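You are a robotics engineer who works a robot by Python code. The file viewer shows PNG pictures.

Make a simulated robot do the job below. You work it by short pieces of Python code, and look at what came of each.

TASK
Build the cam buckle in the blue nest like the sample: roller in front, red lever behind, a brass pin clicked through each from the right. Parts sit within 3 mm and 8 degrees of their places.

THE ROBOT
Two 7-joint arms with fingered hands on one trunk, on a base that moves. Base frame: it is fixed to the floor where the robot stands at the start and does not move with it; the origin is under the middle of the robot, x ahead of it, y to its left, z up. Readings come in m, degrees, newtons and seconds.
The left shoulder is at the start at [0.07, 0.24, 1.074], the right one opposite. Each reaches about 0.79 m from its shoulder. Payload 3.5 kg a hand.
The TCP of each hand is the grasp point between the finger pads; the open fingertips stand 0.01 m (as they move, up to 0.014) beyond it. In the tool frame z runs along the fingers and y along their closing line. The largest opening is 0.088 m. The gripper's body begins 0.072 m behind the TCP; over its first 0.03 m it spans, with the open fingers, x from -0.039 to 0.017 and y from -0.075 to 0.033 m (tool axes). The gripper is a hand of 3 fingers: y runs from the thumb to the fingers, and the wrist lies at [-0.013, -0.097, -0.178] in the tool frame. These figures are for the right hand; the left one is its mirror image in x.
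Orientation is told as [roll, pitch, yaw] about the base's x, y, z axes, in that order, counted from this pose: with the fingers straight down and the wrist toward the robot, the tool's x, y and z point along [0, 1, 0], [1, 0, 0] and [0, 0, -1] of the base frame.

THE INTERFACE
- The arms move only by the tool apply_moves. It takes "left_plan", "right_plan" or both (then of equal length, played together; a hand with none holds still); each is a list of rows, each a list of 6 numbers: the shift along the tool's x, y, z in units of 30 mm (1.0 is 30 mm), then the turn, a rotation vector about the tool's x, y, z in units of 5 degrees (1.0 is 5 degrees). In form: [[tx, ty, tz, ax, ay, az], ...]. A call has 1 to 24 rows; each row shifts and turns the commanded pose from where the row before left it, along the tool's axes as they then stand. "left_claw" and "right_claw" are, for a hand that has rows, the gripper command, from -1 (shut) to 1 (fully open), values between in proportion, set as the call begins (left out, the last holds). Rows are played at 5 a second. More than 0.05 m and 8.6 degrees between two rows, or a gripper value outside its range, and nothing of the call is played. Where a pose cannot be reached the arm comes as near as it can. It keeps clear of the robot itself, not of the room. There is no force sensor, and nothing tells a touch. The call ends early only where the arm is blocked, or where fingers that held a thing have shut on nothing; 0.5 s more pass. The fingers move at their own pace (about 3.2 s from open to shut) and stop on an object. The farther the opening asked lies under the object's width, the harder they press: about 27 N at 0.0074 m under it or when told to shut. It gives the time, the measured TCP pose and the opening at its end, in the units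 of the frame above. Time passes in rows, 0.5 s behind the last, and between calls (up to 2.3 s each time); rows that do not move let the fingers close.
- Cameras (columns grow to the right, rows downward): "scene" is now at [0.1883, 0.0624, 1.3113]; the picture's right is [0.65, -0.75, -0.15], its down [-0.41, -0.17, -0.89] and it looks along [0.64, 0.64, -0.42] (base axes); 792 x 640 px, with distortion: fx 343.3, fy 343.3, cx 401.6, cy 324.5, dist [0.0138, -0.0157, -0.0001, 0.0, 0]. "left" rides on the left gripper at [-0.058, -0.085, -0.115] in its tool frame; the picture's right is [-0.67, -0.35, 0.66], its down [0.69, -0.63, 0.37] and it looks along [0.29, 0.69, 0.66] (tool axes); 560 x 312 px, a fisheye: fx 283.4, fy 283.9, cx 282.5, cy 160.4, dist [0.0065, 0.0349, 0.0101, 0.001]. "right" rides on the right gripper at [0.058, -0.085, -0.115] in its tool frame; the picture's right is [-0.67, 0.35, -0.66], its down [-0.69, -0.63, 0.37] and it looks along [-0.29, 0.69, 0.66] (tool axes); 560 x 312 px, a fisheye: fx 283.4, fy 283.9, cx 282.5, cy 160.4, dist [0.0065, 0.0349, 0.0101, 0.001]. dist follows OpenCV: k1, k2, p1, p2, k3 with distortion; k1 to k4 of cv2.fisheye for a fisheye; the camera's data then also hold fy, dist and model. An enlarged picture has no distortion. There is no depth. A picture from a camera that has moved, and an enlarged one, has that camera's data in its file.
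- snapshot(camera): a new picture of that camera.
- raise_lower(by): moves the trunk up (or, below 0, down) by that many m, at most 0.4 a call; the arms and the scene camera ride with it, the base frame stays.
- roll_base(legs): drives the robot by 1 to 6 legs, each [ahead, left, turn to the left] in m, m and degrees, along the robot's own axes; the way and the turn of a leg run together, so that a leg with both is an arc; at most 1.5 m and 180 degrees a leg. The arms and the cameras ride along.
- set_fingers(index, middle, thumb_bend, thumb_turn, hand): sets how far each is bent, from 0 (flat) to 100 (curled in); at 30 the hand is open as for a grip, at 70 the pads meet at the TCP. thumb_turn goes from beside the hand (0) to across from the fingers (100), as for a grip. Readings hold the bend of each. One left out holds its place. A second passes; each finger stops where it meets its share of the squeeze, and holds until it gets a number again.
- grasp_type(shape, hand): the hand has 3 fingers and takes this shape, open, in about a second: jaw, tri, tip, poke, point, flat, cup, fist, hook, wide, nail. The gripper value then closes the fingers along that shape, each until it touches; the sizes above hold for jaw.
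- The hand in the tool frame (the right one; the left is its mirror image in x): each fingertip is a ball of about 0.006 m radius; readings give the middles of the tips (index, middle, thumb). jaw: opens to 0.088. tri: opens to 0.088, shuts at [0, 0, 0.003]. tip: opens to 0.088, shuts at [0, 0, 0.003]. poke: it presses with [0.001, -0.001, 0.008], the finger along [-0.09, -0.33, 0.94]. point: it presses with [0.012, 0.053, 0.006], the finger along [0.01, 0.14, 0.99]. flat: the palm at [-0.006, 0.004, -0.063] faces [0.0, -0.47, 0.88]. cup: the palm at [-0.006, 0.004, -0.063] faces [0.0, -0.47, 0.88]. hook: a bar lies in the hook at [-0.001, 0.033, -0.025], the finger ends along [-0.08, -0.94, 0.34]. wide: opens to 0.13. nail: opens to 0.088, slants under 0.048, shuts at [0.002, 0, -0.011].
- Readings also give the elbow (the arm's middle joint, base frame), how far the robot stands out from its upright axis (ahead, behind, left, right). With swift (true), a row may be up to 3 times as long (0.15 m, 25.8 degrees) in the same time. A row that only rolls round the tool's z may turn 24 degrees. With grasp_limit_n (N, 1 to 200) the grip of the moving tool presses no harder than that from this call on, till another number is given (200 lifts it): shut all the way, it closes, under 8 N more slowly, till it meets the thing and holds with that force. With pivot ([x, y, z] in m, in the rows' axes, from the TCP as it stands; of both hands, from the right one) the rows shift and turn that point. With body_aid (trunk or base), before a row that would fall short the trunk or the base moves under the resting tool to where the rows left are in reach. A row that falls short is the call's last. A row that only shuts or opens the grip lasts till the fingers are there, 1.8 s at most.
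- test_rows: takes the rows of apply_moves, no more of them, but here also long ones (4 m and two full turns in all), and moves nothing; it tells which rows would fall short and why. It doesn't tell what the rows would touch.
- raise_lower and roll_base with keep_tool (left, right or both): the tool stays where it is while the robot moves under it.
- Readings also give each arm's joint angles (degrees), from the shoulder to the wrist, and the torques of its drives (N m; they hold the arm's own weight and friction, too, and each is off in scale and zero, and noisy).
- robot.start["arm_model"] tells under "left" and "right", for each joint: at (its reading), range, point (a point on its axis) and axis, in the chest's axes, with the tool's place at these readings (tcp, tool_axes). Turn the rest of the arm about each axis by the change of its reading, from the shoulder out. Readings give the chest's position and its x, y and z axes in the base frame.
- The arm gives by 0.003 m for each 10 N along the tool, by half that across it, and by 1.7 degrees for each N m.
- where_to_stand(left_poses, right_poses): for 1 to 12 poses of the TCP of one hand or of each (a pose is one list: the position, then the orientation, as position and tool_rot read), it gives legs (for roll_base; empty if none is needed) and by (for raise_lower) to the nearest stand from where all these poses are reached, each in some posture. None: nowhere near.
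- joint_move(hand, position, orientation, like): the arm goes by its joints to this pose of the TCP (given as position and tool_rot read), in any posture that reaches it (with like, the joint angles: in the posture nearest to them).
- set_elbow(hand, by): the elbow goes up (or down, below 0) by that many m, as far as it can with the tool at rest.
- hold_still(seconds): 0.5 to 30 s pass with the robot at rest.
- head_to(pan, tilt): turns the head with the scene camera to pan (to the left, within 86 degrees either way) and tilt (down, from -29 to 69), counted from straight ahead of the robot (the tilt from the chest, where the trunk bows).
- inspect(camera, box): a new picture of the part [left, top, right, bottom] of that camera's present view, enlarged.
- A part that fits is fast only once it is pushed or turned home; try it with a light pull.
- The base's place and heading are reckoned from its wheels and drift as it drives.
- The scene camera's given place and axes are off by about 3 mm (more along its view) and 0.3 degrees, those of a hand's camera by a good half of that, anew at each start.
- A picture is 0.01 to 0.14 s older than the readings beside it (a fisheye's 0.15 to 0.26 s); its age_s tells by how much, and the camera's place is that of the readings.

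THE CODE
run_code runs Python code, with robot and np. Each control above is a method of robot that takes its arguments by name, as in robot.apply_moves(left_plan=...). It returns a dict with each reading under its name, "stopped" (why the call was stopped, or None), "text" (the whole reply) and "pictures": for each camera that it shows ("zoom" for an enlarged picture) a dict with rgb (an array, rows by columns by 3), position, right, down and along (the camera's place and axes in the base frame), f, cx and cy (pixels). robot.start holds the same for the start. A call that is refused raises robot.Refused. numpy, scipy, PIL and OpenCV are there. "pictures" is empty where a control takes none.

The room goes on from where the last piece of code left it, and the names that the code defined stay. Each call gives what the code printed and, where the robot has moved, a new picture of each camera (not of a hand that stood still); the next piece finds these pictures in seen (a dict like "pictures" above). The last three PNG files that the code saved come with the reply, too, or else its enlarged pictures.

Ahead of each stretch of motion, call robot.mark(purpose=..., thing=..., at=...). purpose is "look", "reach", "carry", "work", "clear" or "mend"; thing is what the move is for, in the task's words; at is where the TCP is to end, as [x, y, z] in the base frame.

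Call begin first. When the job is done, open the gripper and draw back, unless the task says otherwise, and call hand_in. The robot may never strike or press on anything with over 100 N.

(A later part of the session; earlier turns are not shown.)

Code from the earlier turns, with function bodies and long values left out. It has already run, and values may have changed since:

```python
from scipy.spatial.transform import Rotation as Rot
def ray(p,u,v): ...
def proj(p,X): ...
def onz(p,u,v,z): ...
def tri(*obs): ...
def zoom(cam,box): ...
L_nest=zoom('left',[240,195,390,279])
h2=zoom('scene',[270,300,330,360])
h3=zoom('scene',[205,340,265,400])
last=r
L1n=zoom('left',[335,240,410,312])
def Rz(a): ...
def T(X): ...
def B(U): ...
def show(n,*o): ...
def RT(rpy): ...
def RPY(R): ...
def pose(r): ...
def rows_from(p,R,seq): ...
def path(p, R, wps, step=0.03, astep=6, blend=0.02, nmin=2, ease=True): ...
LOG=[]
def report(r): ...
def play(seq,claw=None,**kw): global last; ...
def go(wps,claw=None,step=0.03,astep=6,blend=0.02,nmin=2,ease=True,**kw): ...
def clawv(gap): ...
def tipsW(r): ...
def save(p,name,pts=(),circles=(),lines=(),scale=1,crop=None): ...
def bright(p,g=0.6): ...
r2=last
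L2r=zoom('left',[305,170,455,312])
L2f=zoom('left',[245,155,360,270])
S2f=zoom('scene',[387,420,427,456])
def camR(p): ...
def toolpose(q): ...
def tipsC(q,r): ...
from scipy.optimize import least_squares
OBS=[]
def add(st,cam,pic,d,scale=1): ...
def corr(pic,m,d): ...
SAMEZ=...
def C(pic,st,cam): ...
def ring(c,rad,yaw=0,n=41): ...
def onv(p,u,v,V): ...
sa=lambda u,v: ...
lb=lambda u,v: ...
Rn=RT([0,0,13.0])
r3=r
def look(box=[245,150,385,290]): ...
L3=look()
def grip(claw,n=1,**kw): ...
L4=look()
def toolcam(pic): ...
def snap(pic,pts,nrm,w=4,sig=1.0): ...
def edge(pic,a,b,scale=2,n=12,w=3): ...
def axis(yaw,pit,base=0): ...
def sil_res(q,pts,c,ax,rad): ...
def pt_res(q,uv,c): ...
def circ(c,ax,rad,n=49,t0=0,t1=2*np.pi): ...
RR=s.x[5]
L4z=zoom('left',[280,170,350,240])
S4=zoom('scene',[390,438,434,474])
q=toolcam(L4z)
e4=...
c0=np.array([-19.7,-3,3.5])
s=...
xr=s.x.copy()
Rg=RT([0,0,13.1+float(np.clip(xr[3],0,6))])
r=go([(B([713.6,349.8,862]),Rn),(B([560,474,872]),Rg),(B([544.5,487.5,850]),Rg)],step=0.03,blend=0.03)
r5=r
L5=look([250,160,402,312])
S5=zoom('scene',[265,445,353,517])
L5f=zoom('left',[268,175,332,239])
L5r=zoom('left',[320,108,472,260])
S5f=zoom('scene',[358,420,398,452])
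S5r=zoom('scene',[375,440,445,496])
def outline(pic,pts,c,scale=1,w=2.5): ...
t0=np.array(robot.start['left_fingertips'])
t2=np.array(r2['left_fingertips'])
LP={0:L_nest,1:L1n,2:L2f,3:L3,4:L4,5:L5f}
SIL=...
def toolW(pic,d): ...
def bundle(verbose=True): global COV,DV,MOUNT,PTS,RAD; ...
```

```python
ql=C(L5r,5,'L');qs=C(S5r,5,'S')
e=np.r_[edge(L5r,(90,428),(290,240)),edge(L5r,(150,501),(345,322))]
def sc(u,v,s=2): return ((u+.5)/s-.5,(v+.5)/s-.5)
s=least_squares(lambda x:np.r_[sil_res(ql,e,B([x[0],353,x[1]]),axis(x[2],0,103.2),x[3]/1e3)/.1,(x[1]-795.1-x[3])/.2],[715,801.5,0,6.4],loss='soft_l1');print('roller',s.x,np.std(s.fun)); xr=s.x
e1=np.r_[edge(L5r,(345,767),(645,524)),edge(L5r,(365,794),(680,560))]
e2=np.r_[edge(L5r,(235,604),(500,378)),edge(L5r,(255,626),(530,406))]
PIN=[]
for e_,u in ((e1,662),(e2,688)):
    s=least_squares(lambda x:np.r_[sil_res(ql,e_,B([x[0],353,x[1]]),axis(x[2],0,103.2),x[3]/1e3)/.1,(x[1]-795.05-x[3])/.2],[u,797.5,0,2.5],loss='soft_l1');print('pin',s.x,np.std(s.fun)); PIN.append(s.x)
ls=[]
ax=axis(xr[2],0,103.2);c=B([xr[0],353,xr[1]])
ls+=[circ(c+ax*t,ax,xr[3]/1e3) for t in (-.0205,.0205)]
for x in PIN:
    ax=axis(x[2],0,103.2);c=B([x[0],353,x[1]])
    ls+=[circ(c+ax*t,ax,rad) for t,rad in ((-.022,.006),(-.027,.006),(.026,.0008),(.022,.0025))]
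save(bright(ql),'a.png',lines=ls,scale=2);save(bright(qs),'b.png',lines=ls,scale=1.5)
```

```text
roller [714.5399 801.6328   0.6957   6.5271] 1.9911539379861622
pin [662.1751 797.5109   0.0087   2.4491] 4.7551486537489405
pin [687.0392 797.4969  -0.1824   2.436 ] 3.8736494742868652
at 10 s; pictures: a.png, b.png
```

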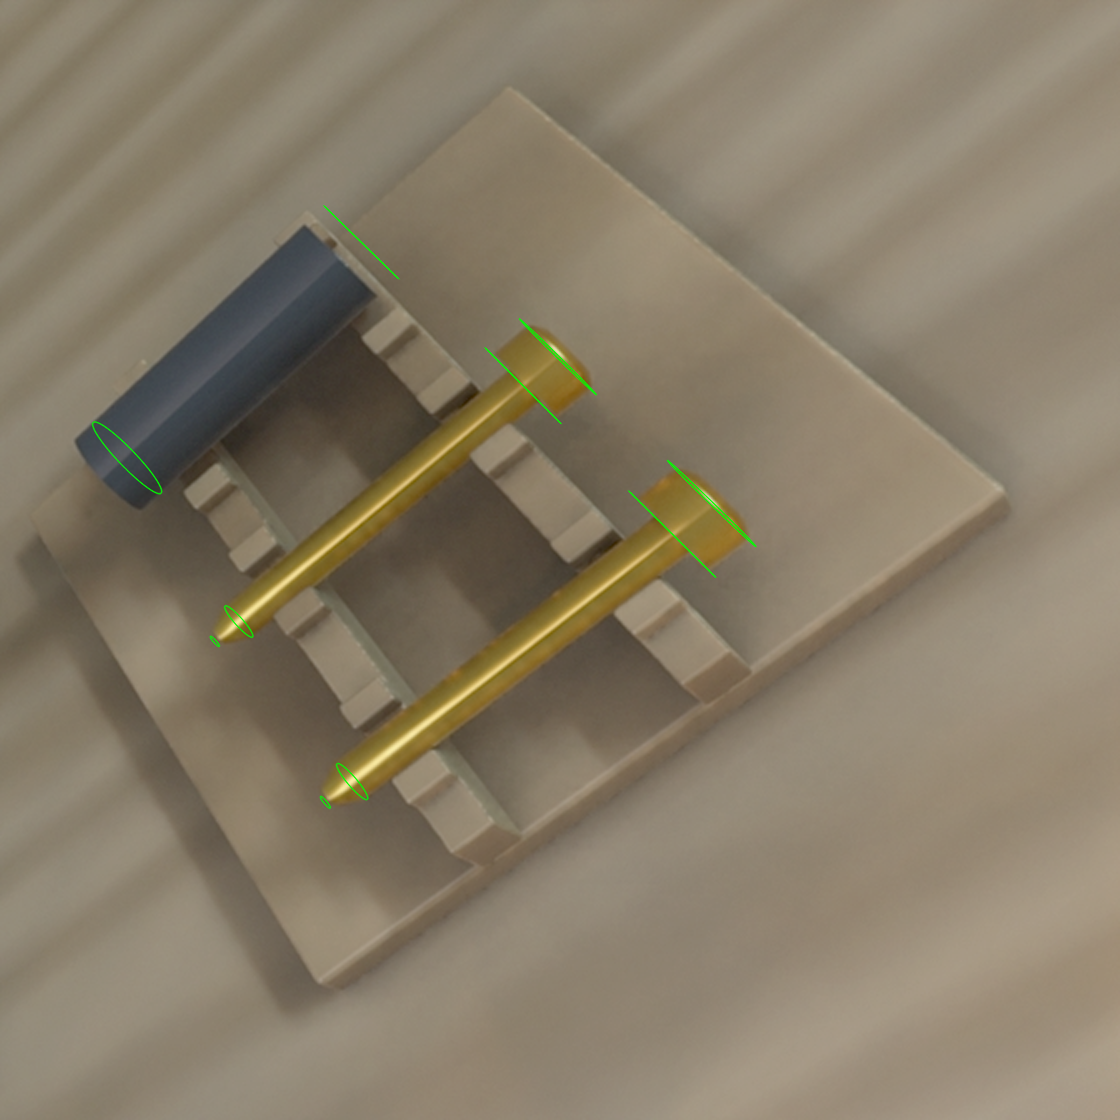

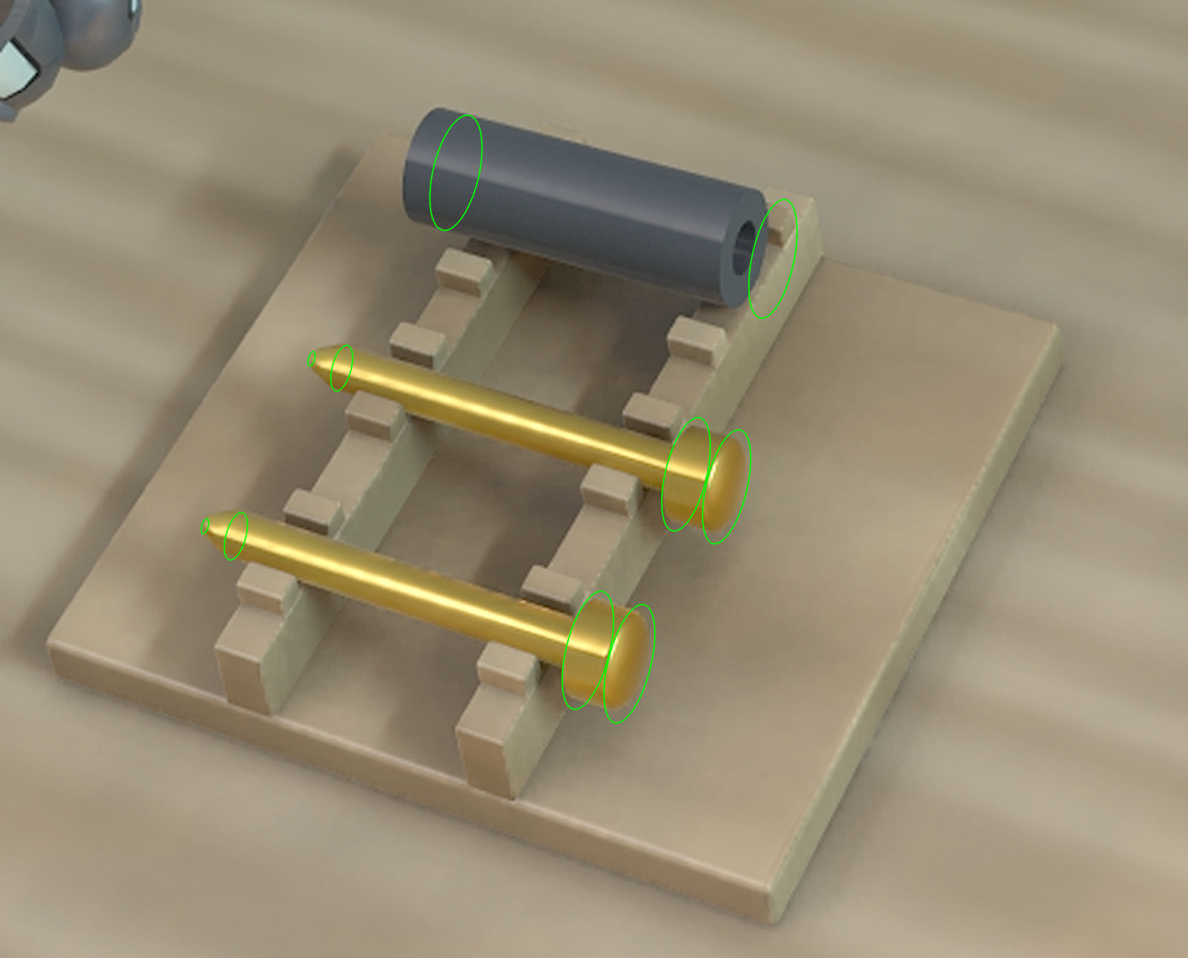

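```python
CMD=[B([665.8,389.7,868.0]),RT([0.15,-0.25,14.25])]
Rn=RT([0,0,13.2])
robot.mark(purpose='mend',thing='roller',at=list(B([715.5,351.3,804])))
r=go([(B([715.5,351.3,838]),Rn),(B([715.5,351.3,812]),Rn)],claw=clawv(0.020),step=0.022,blend=0.02)
r6=r
L6=look()
def locate(pic,d,cam='L',scale=2,st=None):
    X=np.array([PTS[n] for n in d]);uv=np.array([sc(*v,scale) for v in d.values()])
    s=least_squares(lambda x:np.r_[(proj(corr(pic,MOUNT[cam],x),X)-uv).ravel()/1.0,x/[.8,.8,.8,.1,.1,.1]],np.zeros(6),loss='soft_l1',f_scale=2)
    print('view corr',np.round(s.x,2),'res',np.round(s.fun[:-6],1))
    if st is not None: DV[(st,cam)]=s.x
    if cam=='L':
        p,R=toolW(pic,s.x); print('TCP',np.round(T(p),1),np.round(RPY(R),2))
    return s.x
save(bright(C(L6,6,'L')),'a.png',pts=[PTS[n] for n in ('krr','e1','e2','e3','e4')],scale=2)
```

```text
t 11.4 stopped None | meas [716.  351.8 810.9] [-0.1, 0.0, 13.2] | cmd [715.5 351.3 812. ] [ 0.   0.  13.2]
 gap 0.0214 bend [61.0, 62.0, 60.0, 100.0] tips [[-0.0051, 0.0159, 0.0029], [0.0085, 0.015, 0.0028], [-0.0001, -0.0166, 0.0023]]
 q [-52.4, 135.4, 28.2, 99.1, 61.4, -23.1, 92.6] tau [8.39, 0.3, 4.07, -2.37, -0.03, 0.04, 0.0] elbow [ 426.  447. 1192.] chest [0.124, 0.069, 1.0784]
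cam-derived TCP [715.5 351.8 812.9] [-0.18 -0.09 13.22]
at 11 s; pictures: scene, left, a.png
```

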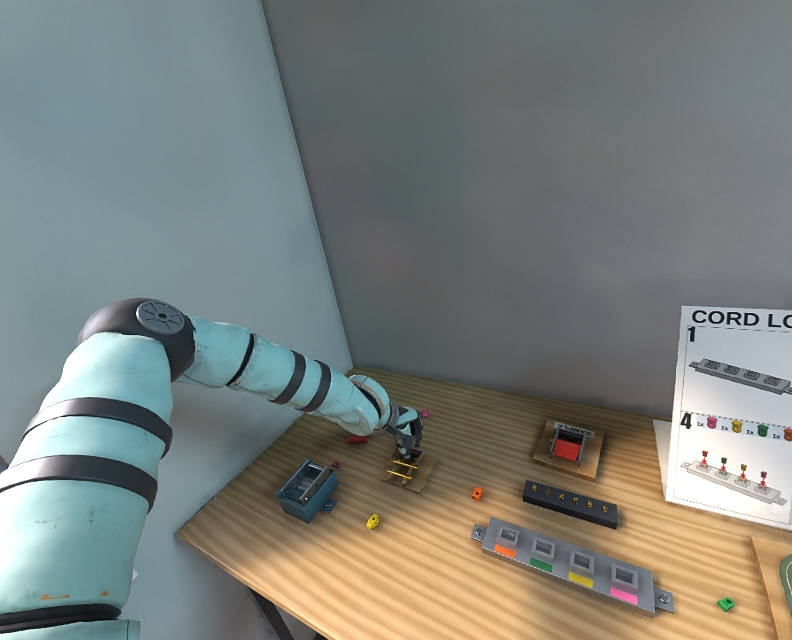

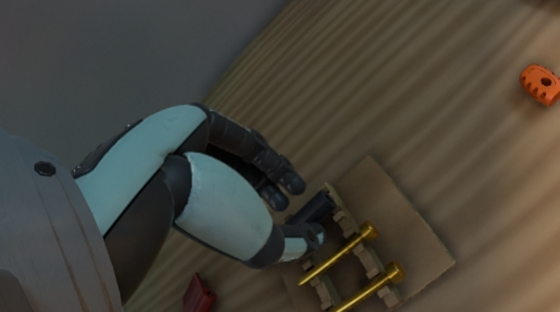

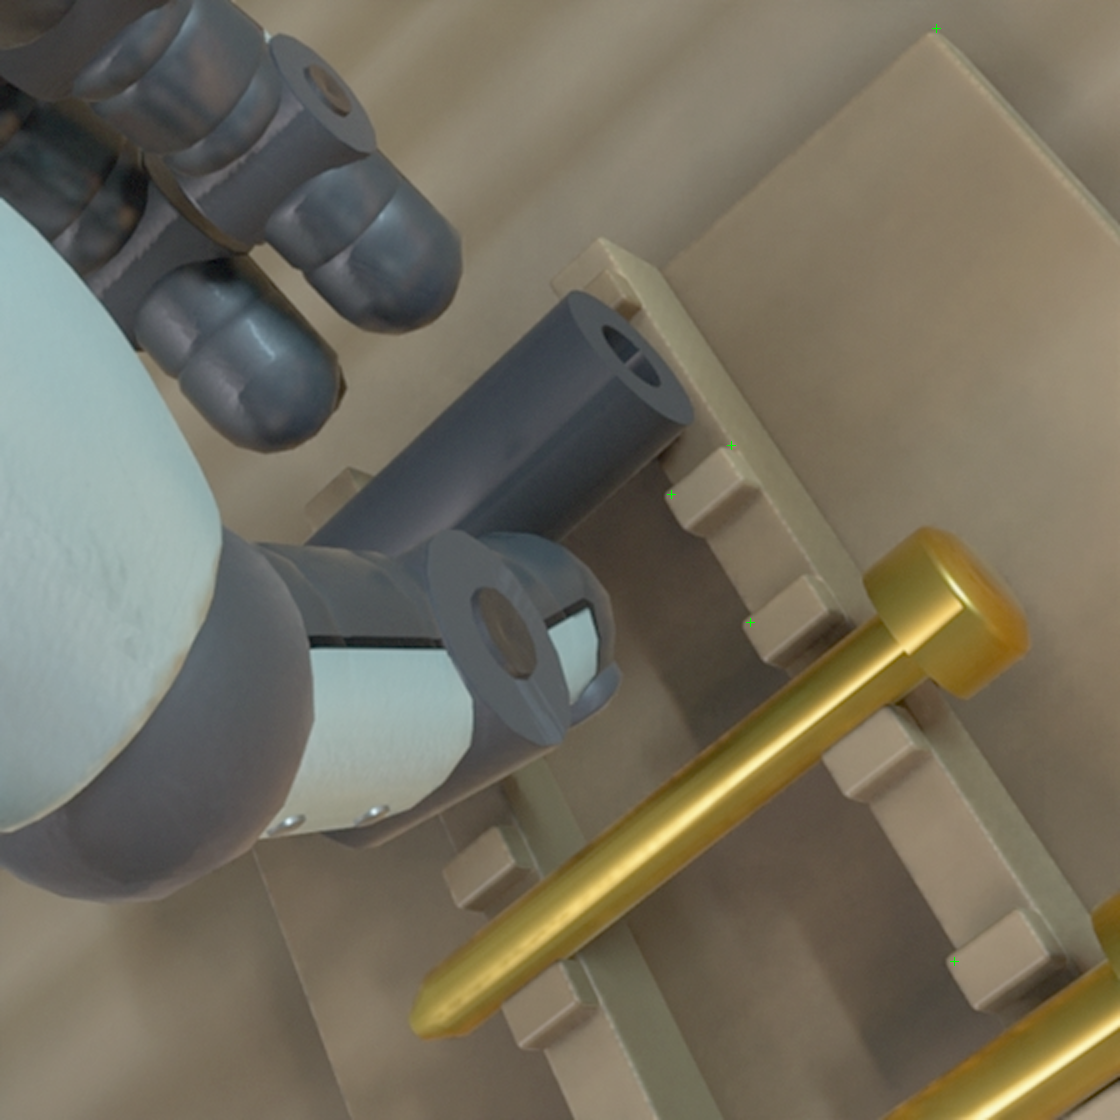

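```python
d=locate(L6,dict(krr=(931,29),e1=(665,495),e2=(725,446),e3=(744,623),e4=(947,961),f3=(443,872)),st=6)
off=toolW(L6,d)[0]-CMD[0]; print(T(off))
r=go([(B([715.6,351.2,803.8])-off,Rn)],step=0.008)
L7a=look()
r=grip(-1,grasp_limit_n=6); r7=r
L7=look()
save(bright(C(L7a,7,'L')),'a.png',pts=[PTS[n] for n in ('krr','e1','e2','e3','e4')],scale=2)
save(bright(C(L7,7,'L')),'b.png',pts=[PTS[n] for n in ('krr','e1','e2','e3','e4')],scale=2)
```

```text
view corr [-0.05 -0.33 -0.18 -0.    0.01 -0.03] res [-0.1  0.2  0.4 -0.1 -0.1  0.1 -0.1 -0.   0.2  0.4 -0.3 -0.7]
TCP [715.4 351.5 812.7] [-0.18 -0.09 13.19]
[-0.1228  0.1522  0.6713]
t 12.2 stopped None | meas [714.5 351.  803.5] [-0.1, -0.1, 13.2] | cmd [715.7 351.  803.1] [ 0.   0.  13.2]
 gap 0.0214 bend [61.0, 62.0, 60.0, 100.0] tips [[-0.0051, 0.0159, 0.0029], [0.0085, 0.015, 0.0028], [-0.0001, -0.0166, 0.0023]]
 q [-55.4, 135.6, 30.2, 98.5, 58.4, -23.1, 95.2] tau [8.51, -0.23, 3.97, -2.64, -0.03, 0.06, 0.0] elbow [ 429.  445. 1187.] chest [0.1241, 0.069, 1.0784]
cam-derived TCP [715.5 350.4 804.3] [-0.11 -0.17 13.23]
t 13.5 stopped None | meas [714.5 350.9 803.5] [-0.1, -0.1, 13.2] | cmd [715.7 351.  803.1] [ 0.   0.  13.2]
 gap 0.0112 bend [66.0, 65.0, 65.0, 100.0] tips [[-0.0056, 0.0096, 0.0028], [0.0087, 0.0115, 0.0028], [0.0003, -0.0118, 0.0027]]
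 q [-55.4, 135.6, 30.2, 98.5, 58.4, -23.1, 95.2] tau [8.54, -0.25, 3.23, -2.42, 0.04, -0.01, -0.03] elbow [ 429.  445. 1187.] chest [0.1242, 0.0689, 1.0784]
cam-derived TCP [715.6 350.3 804.4] [-0.12 -0.17 13.22]
at 13 s; pictures: scene, left, a.png, b.png
```

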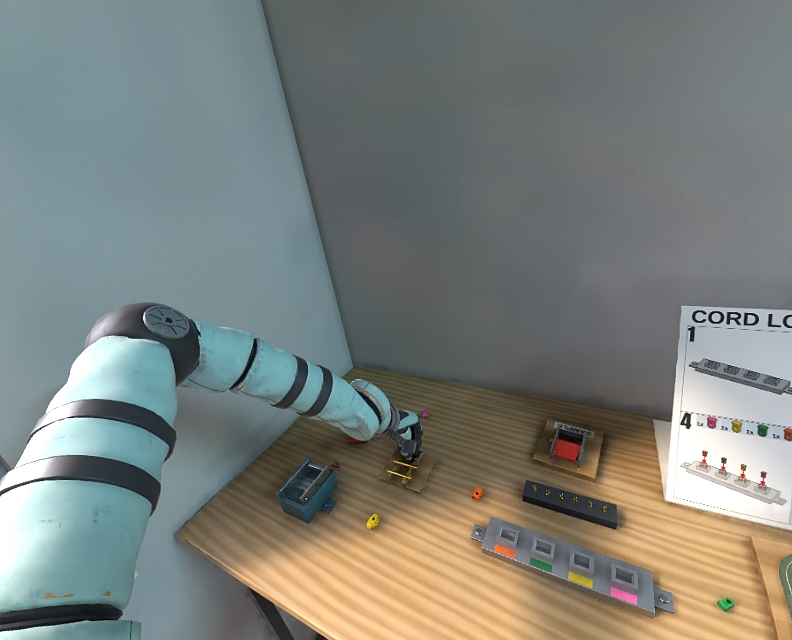

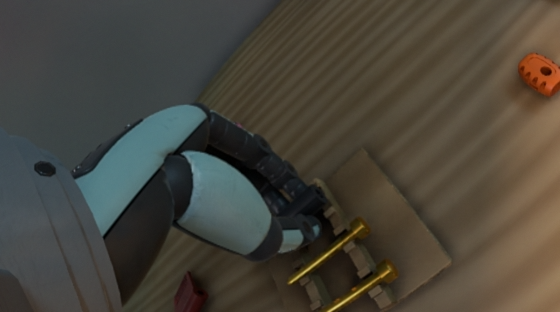

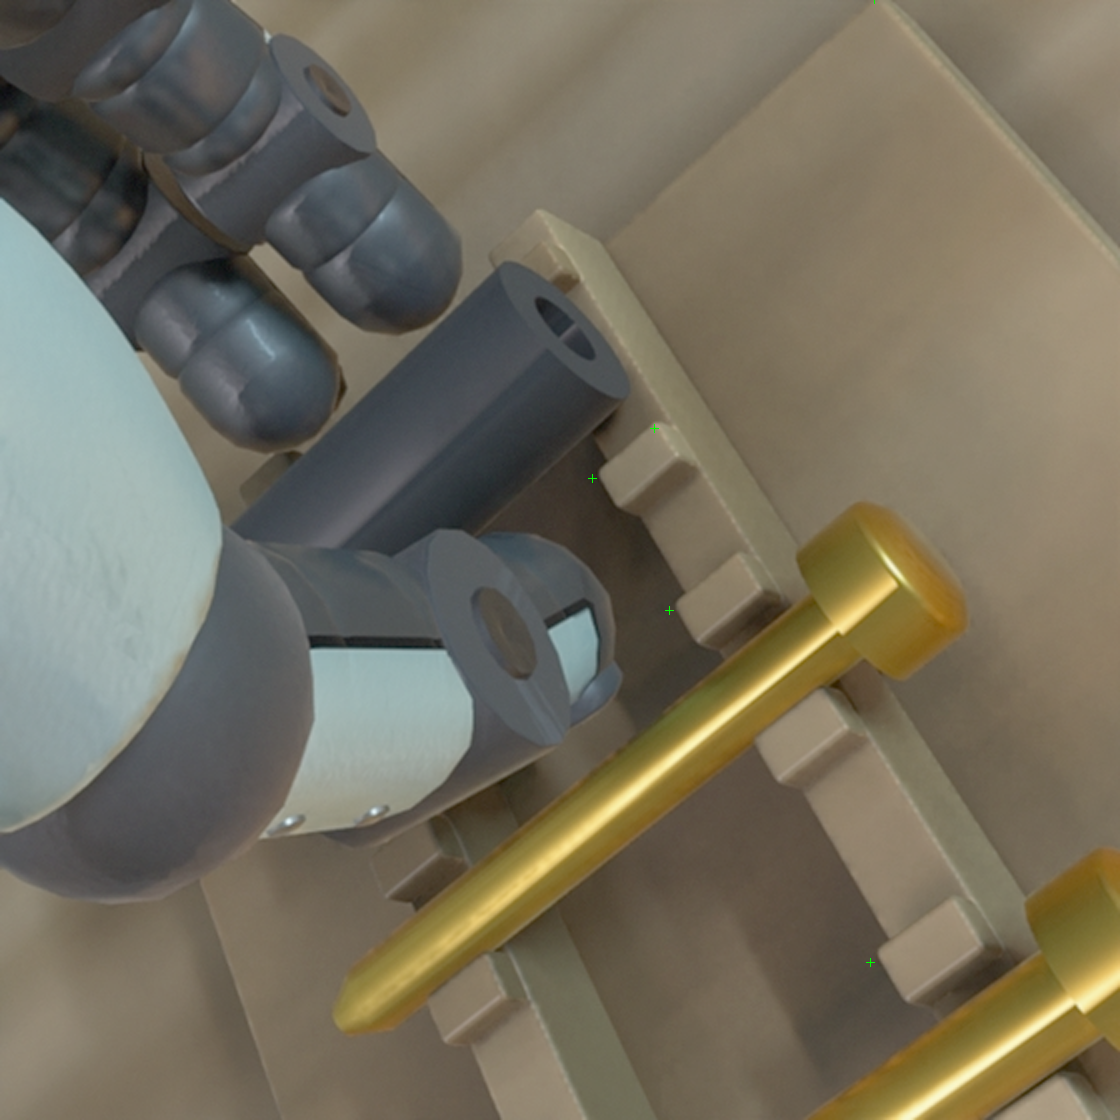

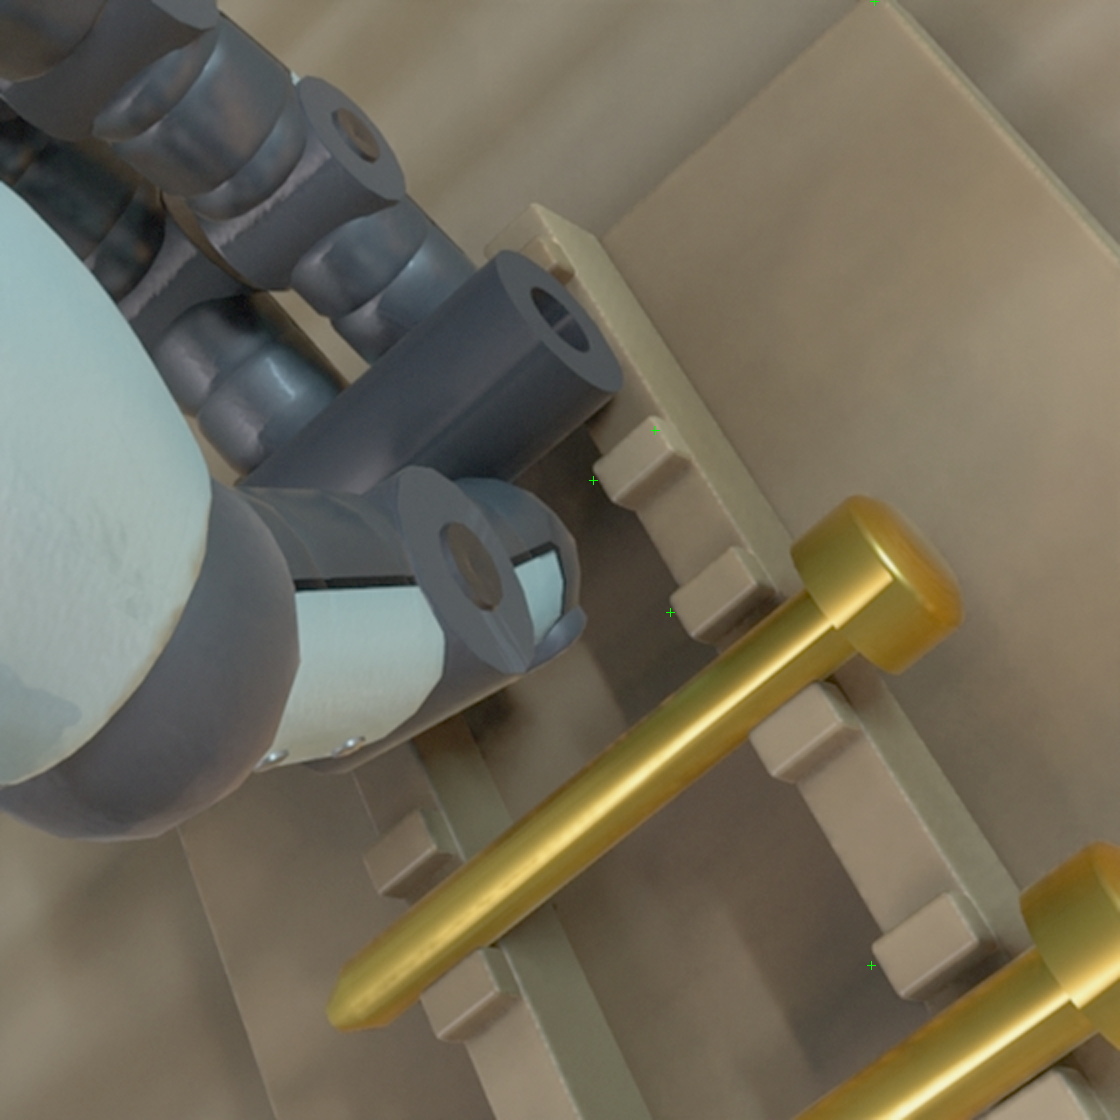

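```python
def play(seq,claw=None,**kw):
    global last
    rows=rows_from(CMD[0],CMD[1],seq)
    if claw is not None: kw['left_claw']=float(claw)
    r=robot.apply_moves(left_plan=rows,**kw)
    CMD[0],CMD[1]=seq[-1]; last=r; LOG.append((r,CMD[0].copy(),CMD[1].copy())); report(r)
    if r['stopped']: CMD[0],CMD[1]=pose(r)
    return r
robot.mark(purpose='carry',thing='roller',at=list(B([545,486,827.5])))
r=go([(CMD[0]+[0,0,0.016],Rn)],step=0.008)
L8=look()
save(bright(L8),'a.png',scale=2)
```

```text
t 15.4 stopped None | meas [714.8 351.4 818.2] [0.0, -0.1, 13.2] | cmd [715.7 351.  819.1] [ 0.   0.  13.2]
 gap 0.0107 bend [67.0, 67.0, 65.0, 100.0] tips [[-0.0056, 0.0096, 0.0028], [0.0091, 0.0095, 0.0026], [0.0003, -0.0118, 0.0027]]
 q [-50.4, 135.3, 26.9, 99.8, 63.1, -23.4, 91.4] tau [8.64, 0.6, 4.0, -2.49, 0.01, 0.12, -0.02] elbow [ 426.  446. 1196.] chest [0.124, 0.069, 1.0784]
cam-derived TCP [714.4 350.7 819.2] [-0.08 -0.05 13.24]
at 15 s; pictures: scene, left, a.png
```

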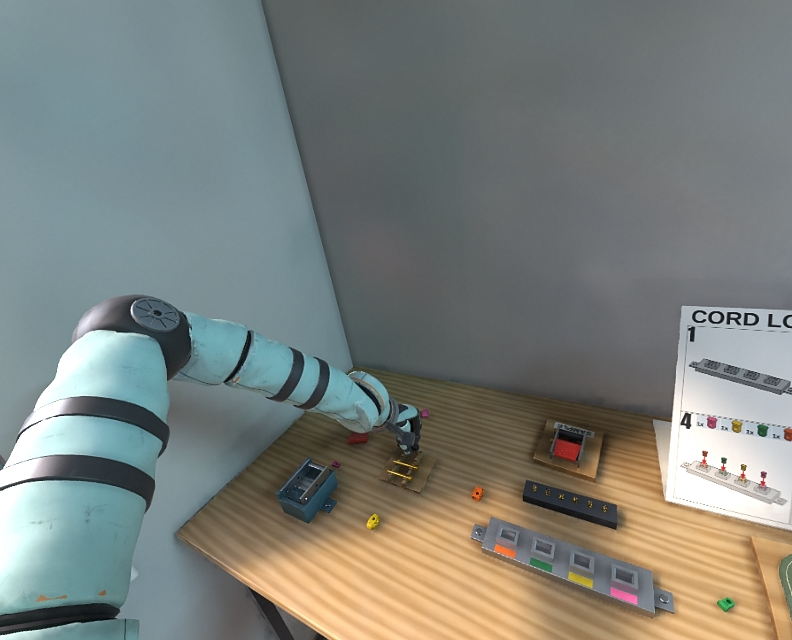

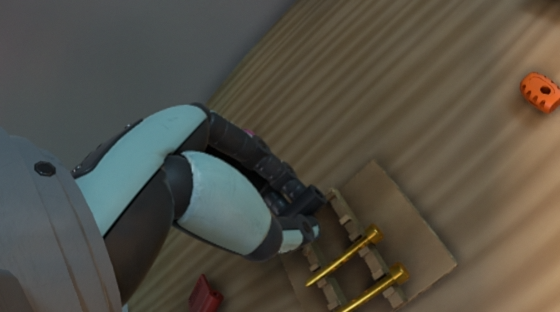

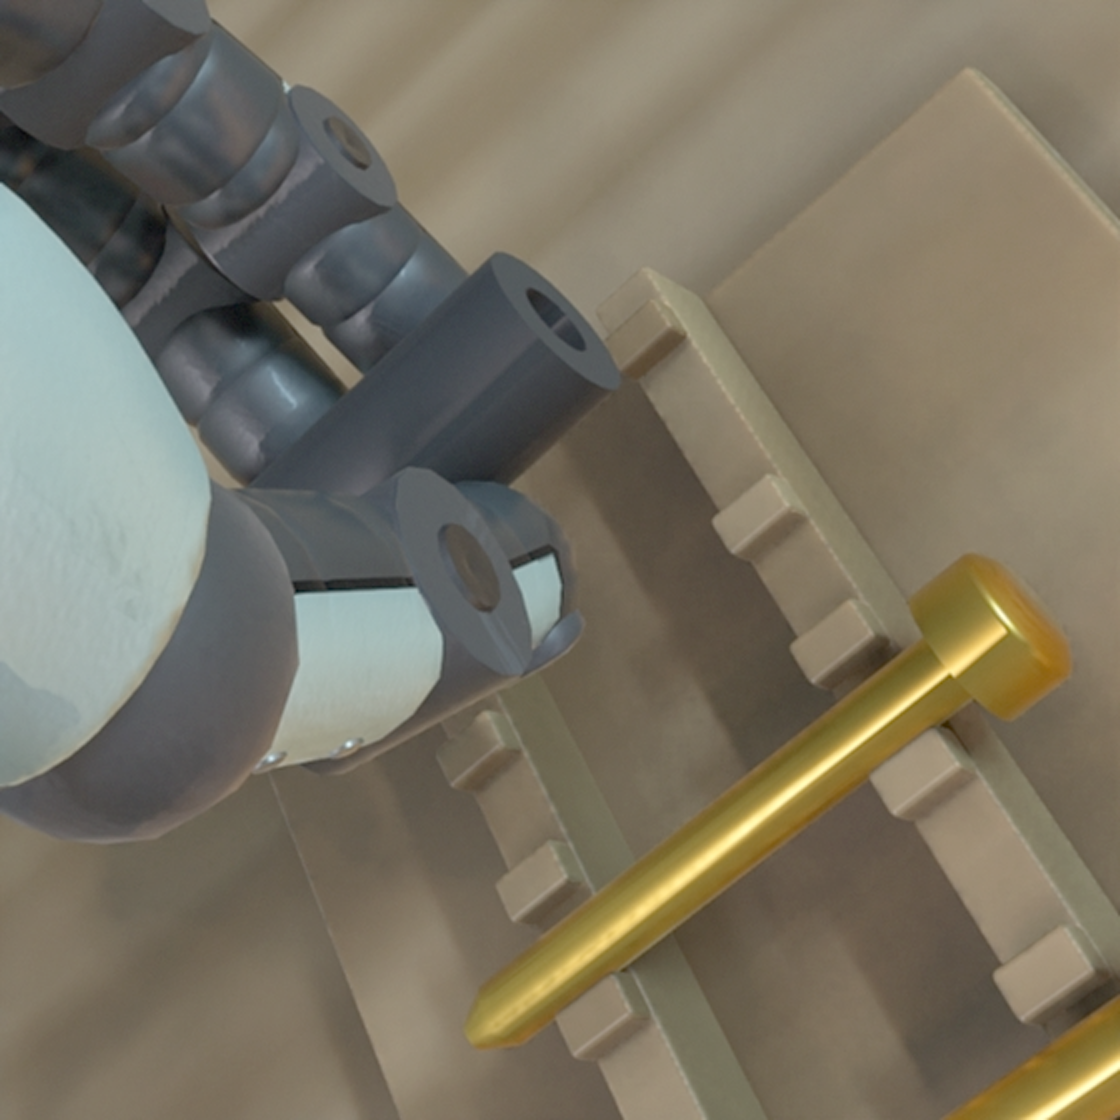

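```python
r=go([(B([690,372,856]),Rn),(B([565,470,860]),Rn),(B([545,486,848]),Rn)],step=0.028,blend=0.03)
r9=r
L9=look([250,160,402,312])
S9=zoom('scene',[265,445,353,517])
NP=('hRf','hRr','hLf','hLr','wRf','wRr','wLf','bolt','tfr','trr','nrr')
save(bright(C(L9,9,'L')),'a.png',scale=2,pts=[PTS[n] for n in NP]); save(bright(C(S9,9,'S')),'b.png',scale=1.5,pts=[PTS[n] for n in NP])
```

```text
t 18.2 stopped None | meas [545.5 485.  847.7] [0.1, 0.1, 13.3] | cmd [545. 486. 848.] [ 0.   0.  13.2]
 gap 0.0093 bend [67.0, 66.0, 65.0, 100.0] tips [[-0.0056, 0.0096, 0.0028], [0.0101, 0.01, 0.0028], [0.0006, -0.0124, 0.0014]]
 q [-42.4, 67.9, 47.0, 122.8, 84.1, -62.9, 40.5] tau [-0.02, 6.01, 5.93, 0.8, 0.03, 0.29, 0.01] elbow [ 169.  561. 1038.] chest [0.1218, 0.0706, 1.0765]
cam-derived TCP [544.9 485.5 848. ] [ 0.17  0.06 13.22]
at 18 s; pictures: scene, left, a.png, b.png
```

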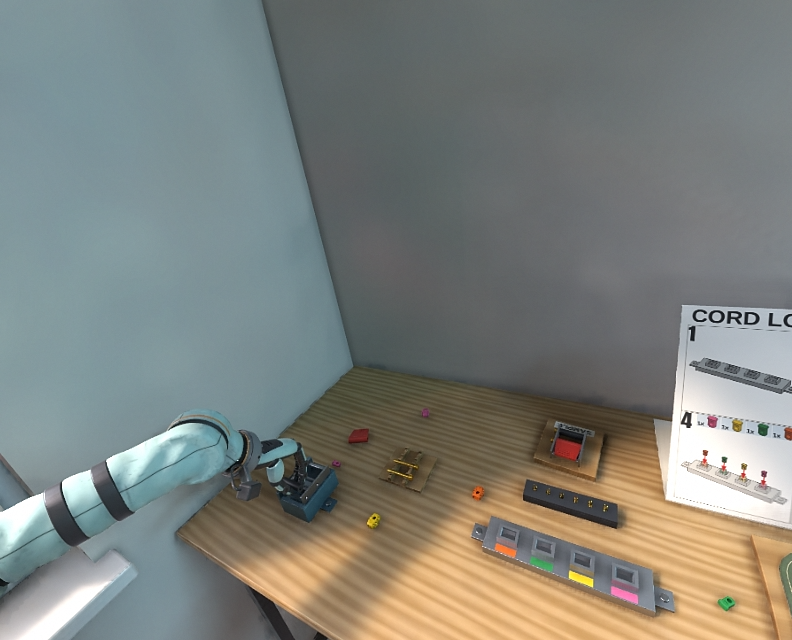

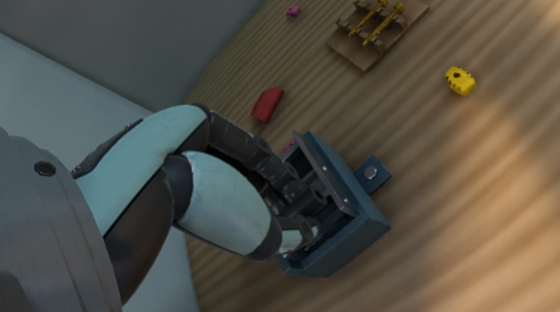

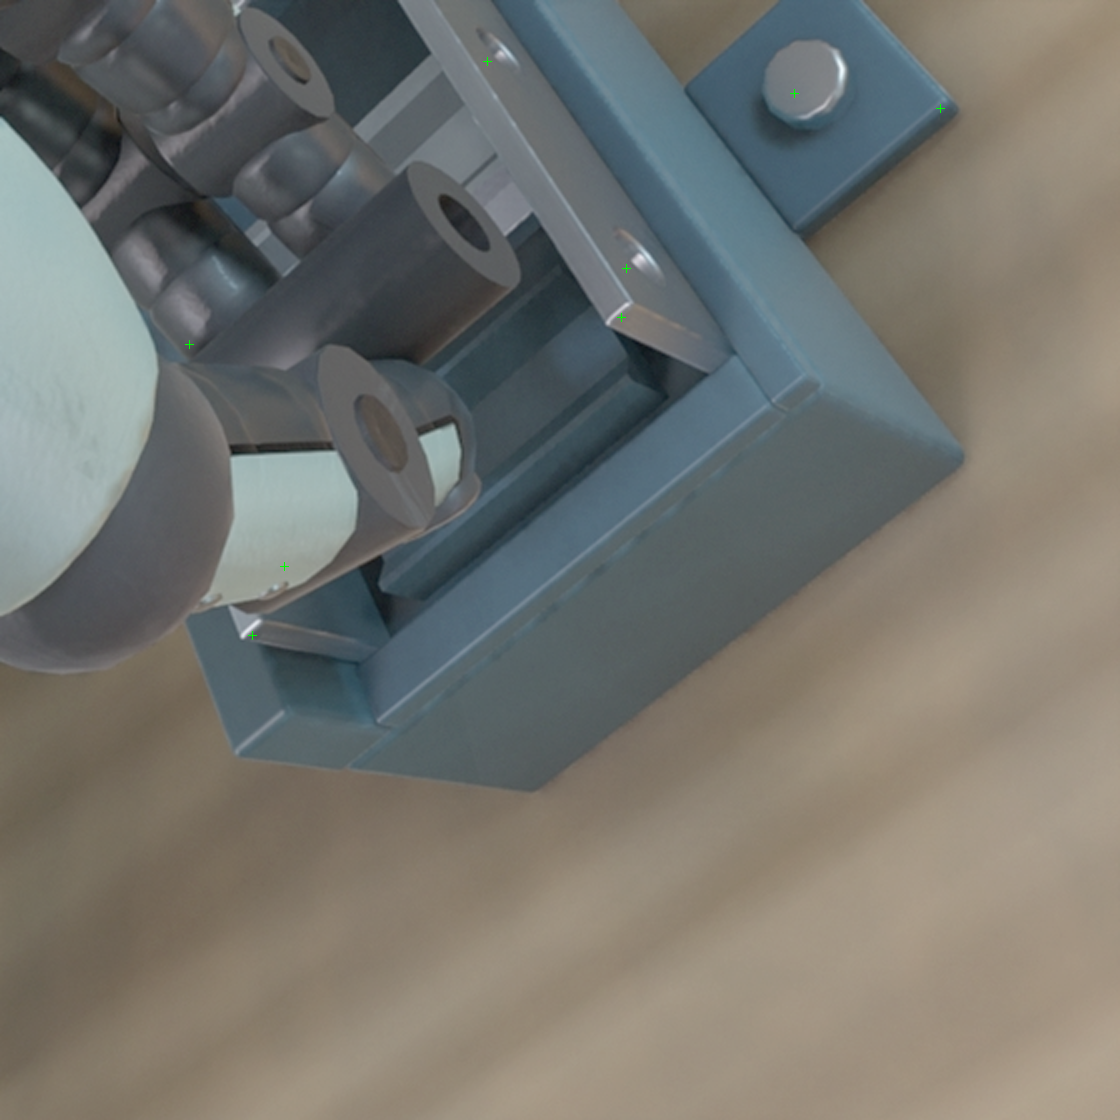

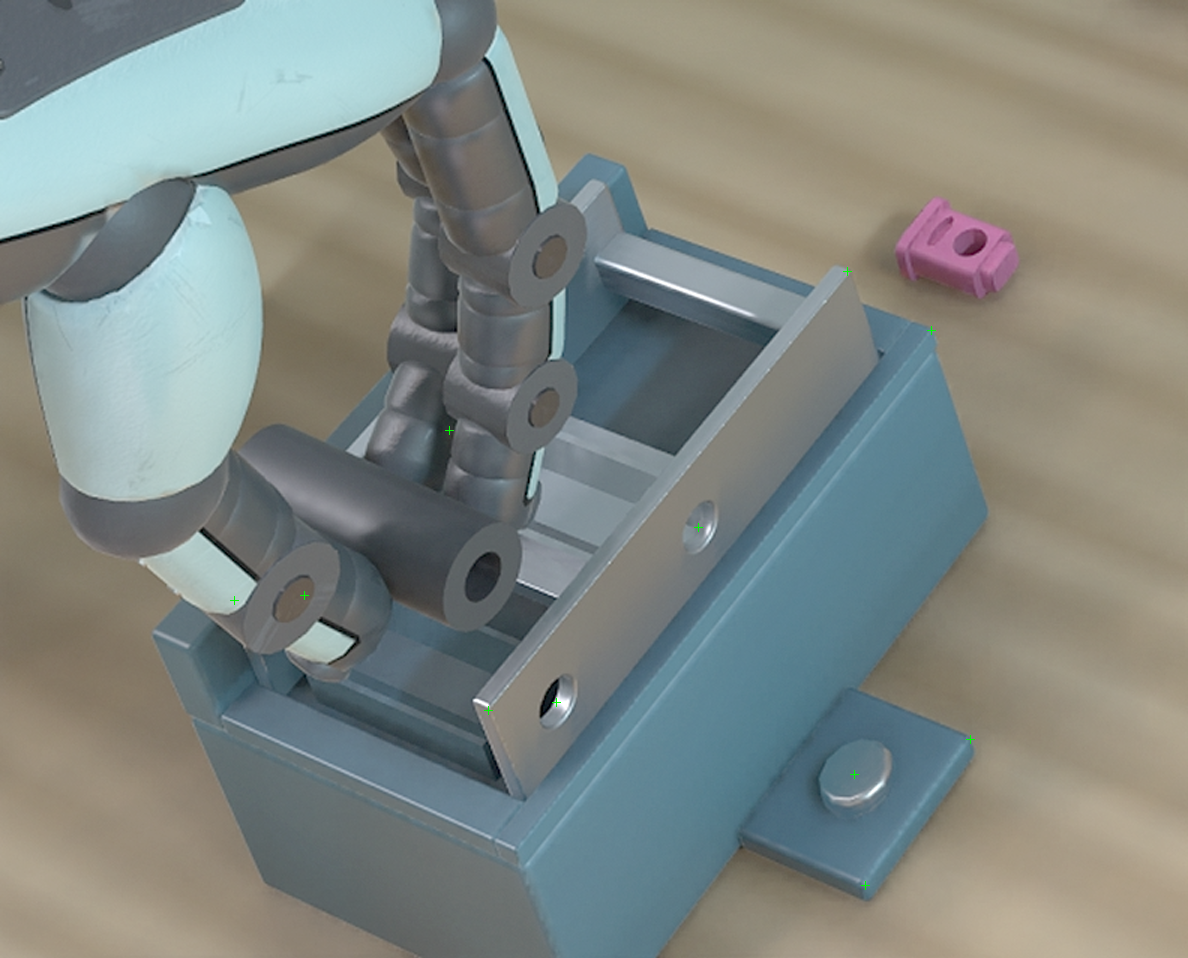

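```python
L9b=zoom('left',[278,122,398,242])
S9b=zoom('scene',[272,460,332,514])
L9l=zoom('left',[243,80,293,130])
save(bright(L9b),'a.png',scale=2); save(bright(S9b),'b.png',scale=1.5); save(bright(L9l),'c.png',scale=2)
```

```text
at 18 s; pictures: a.png, b.png, c.png
```

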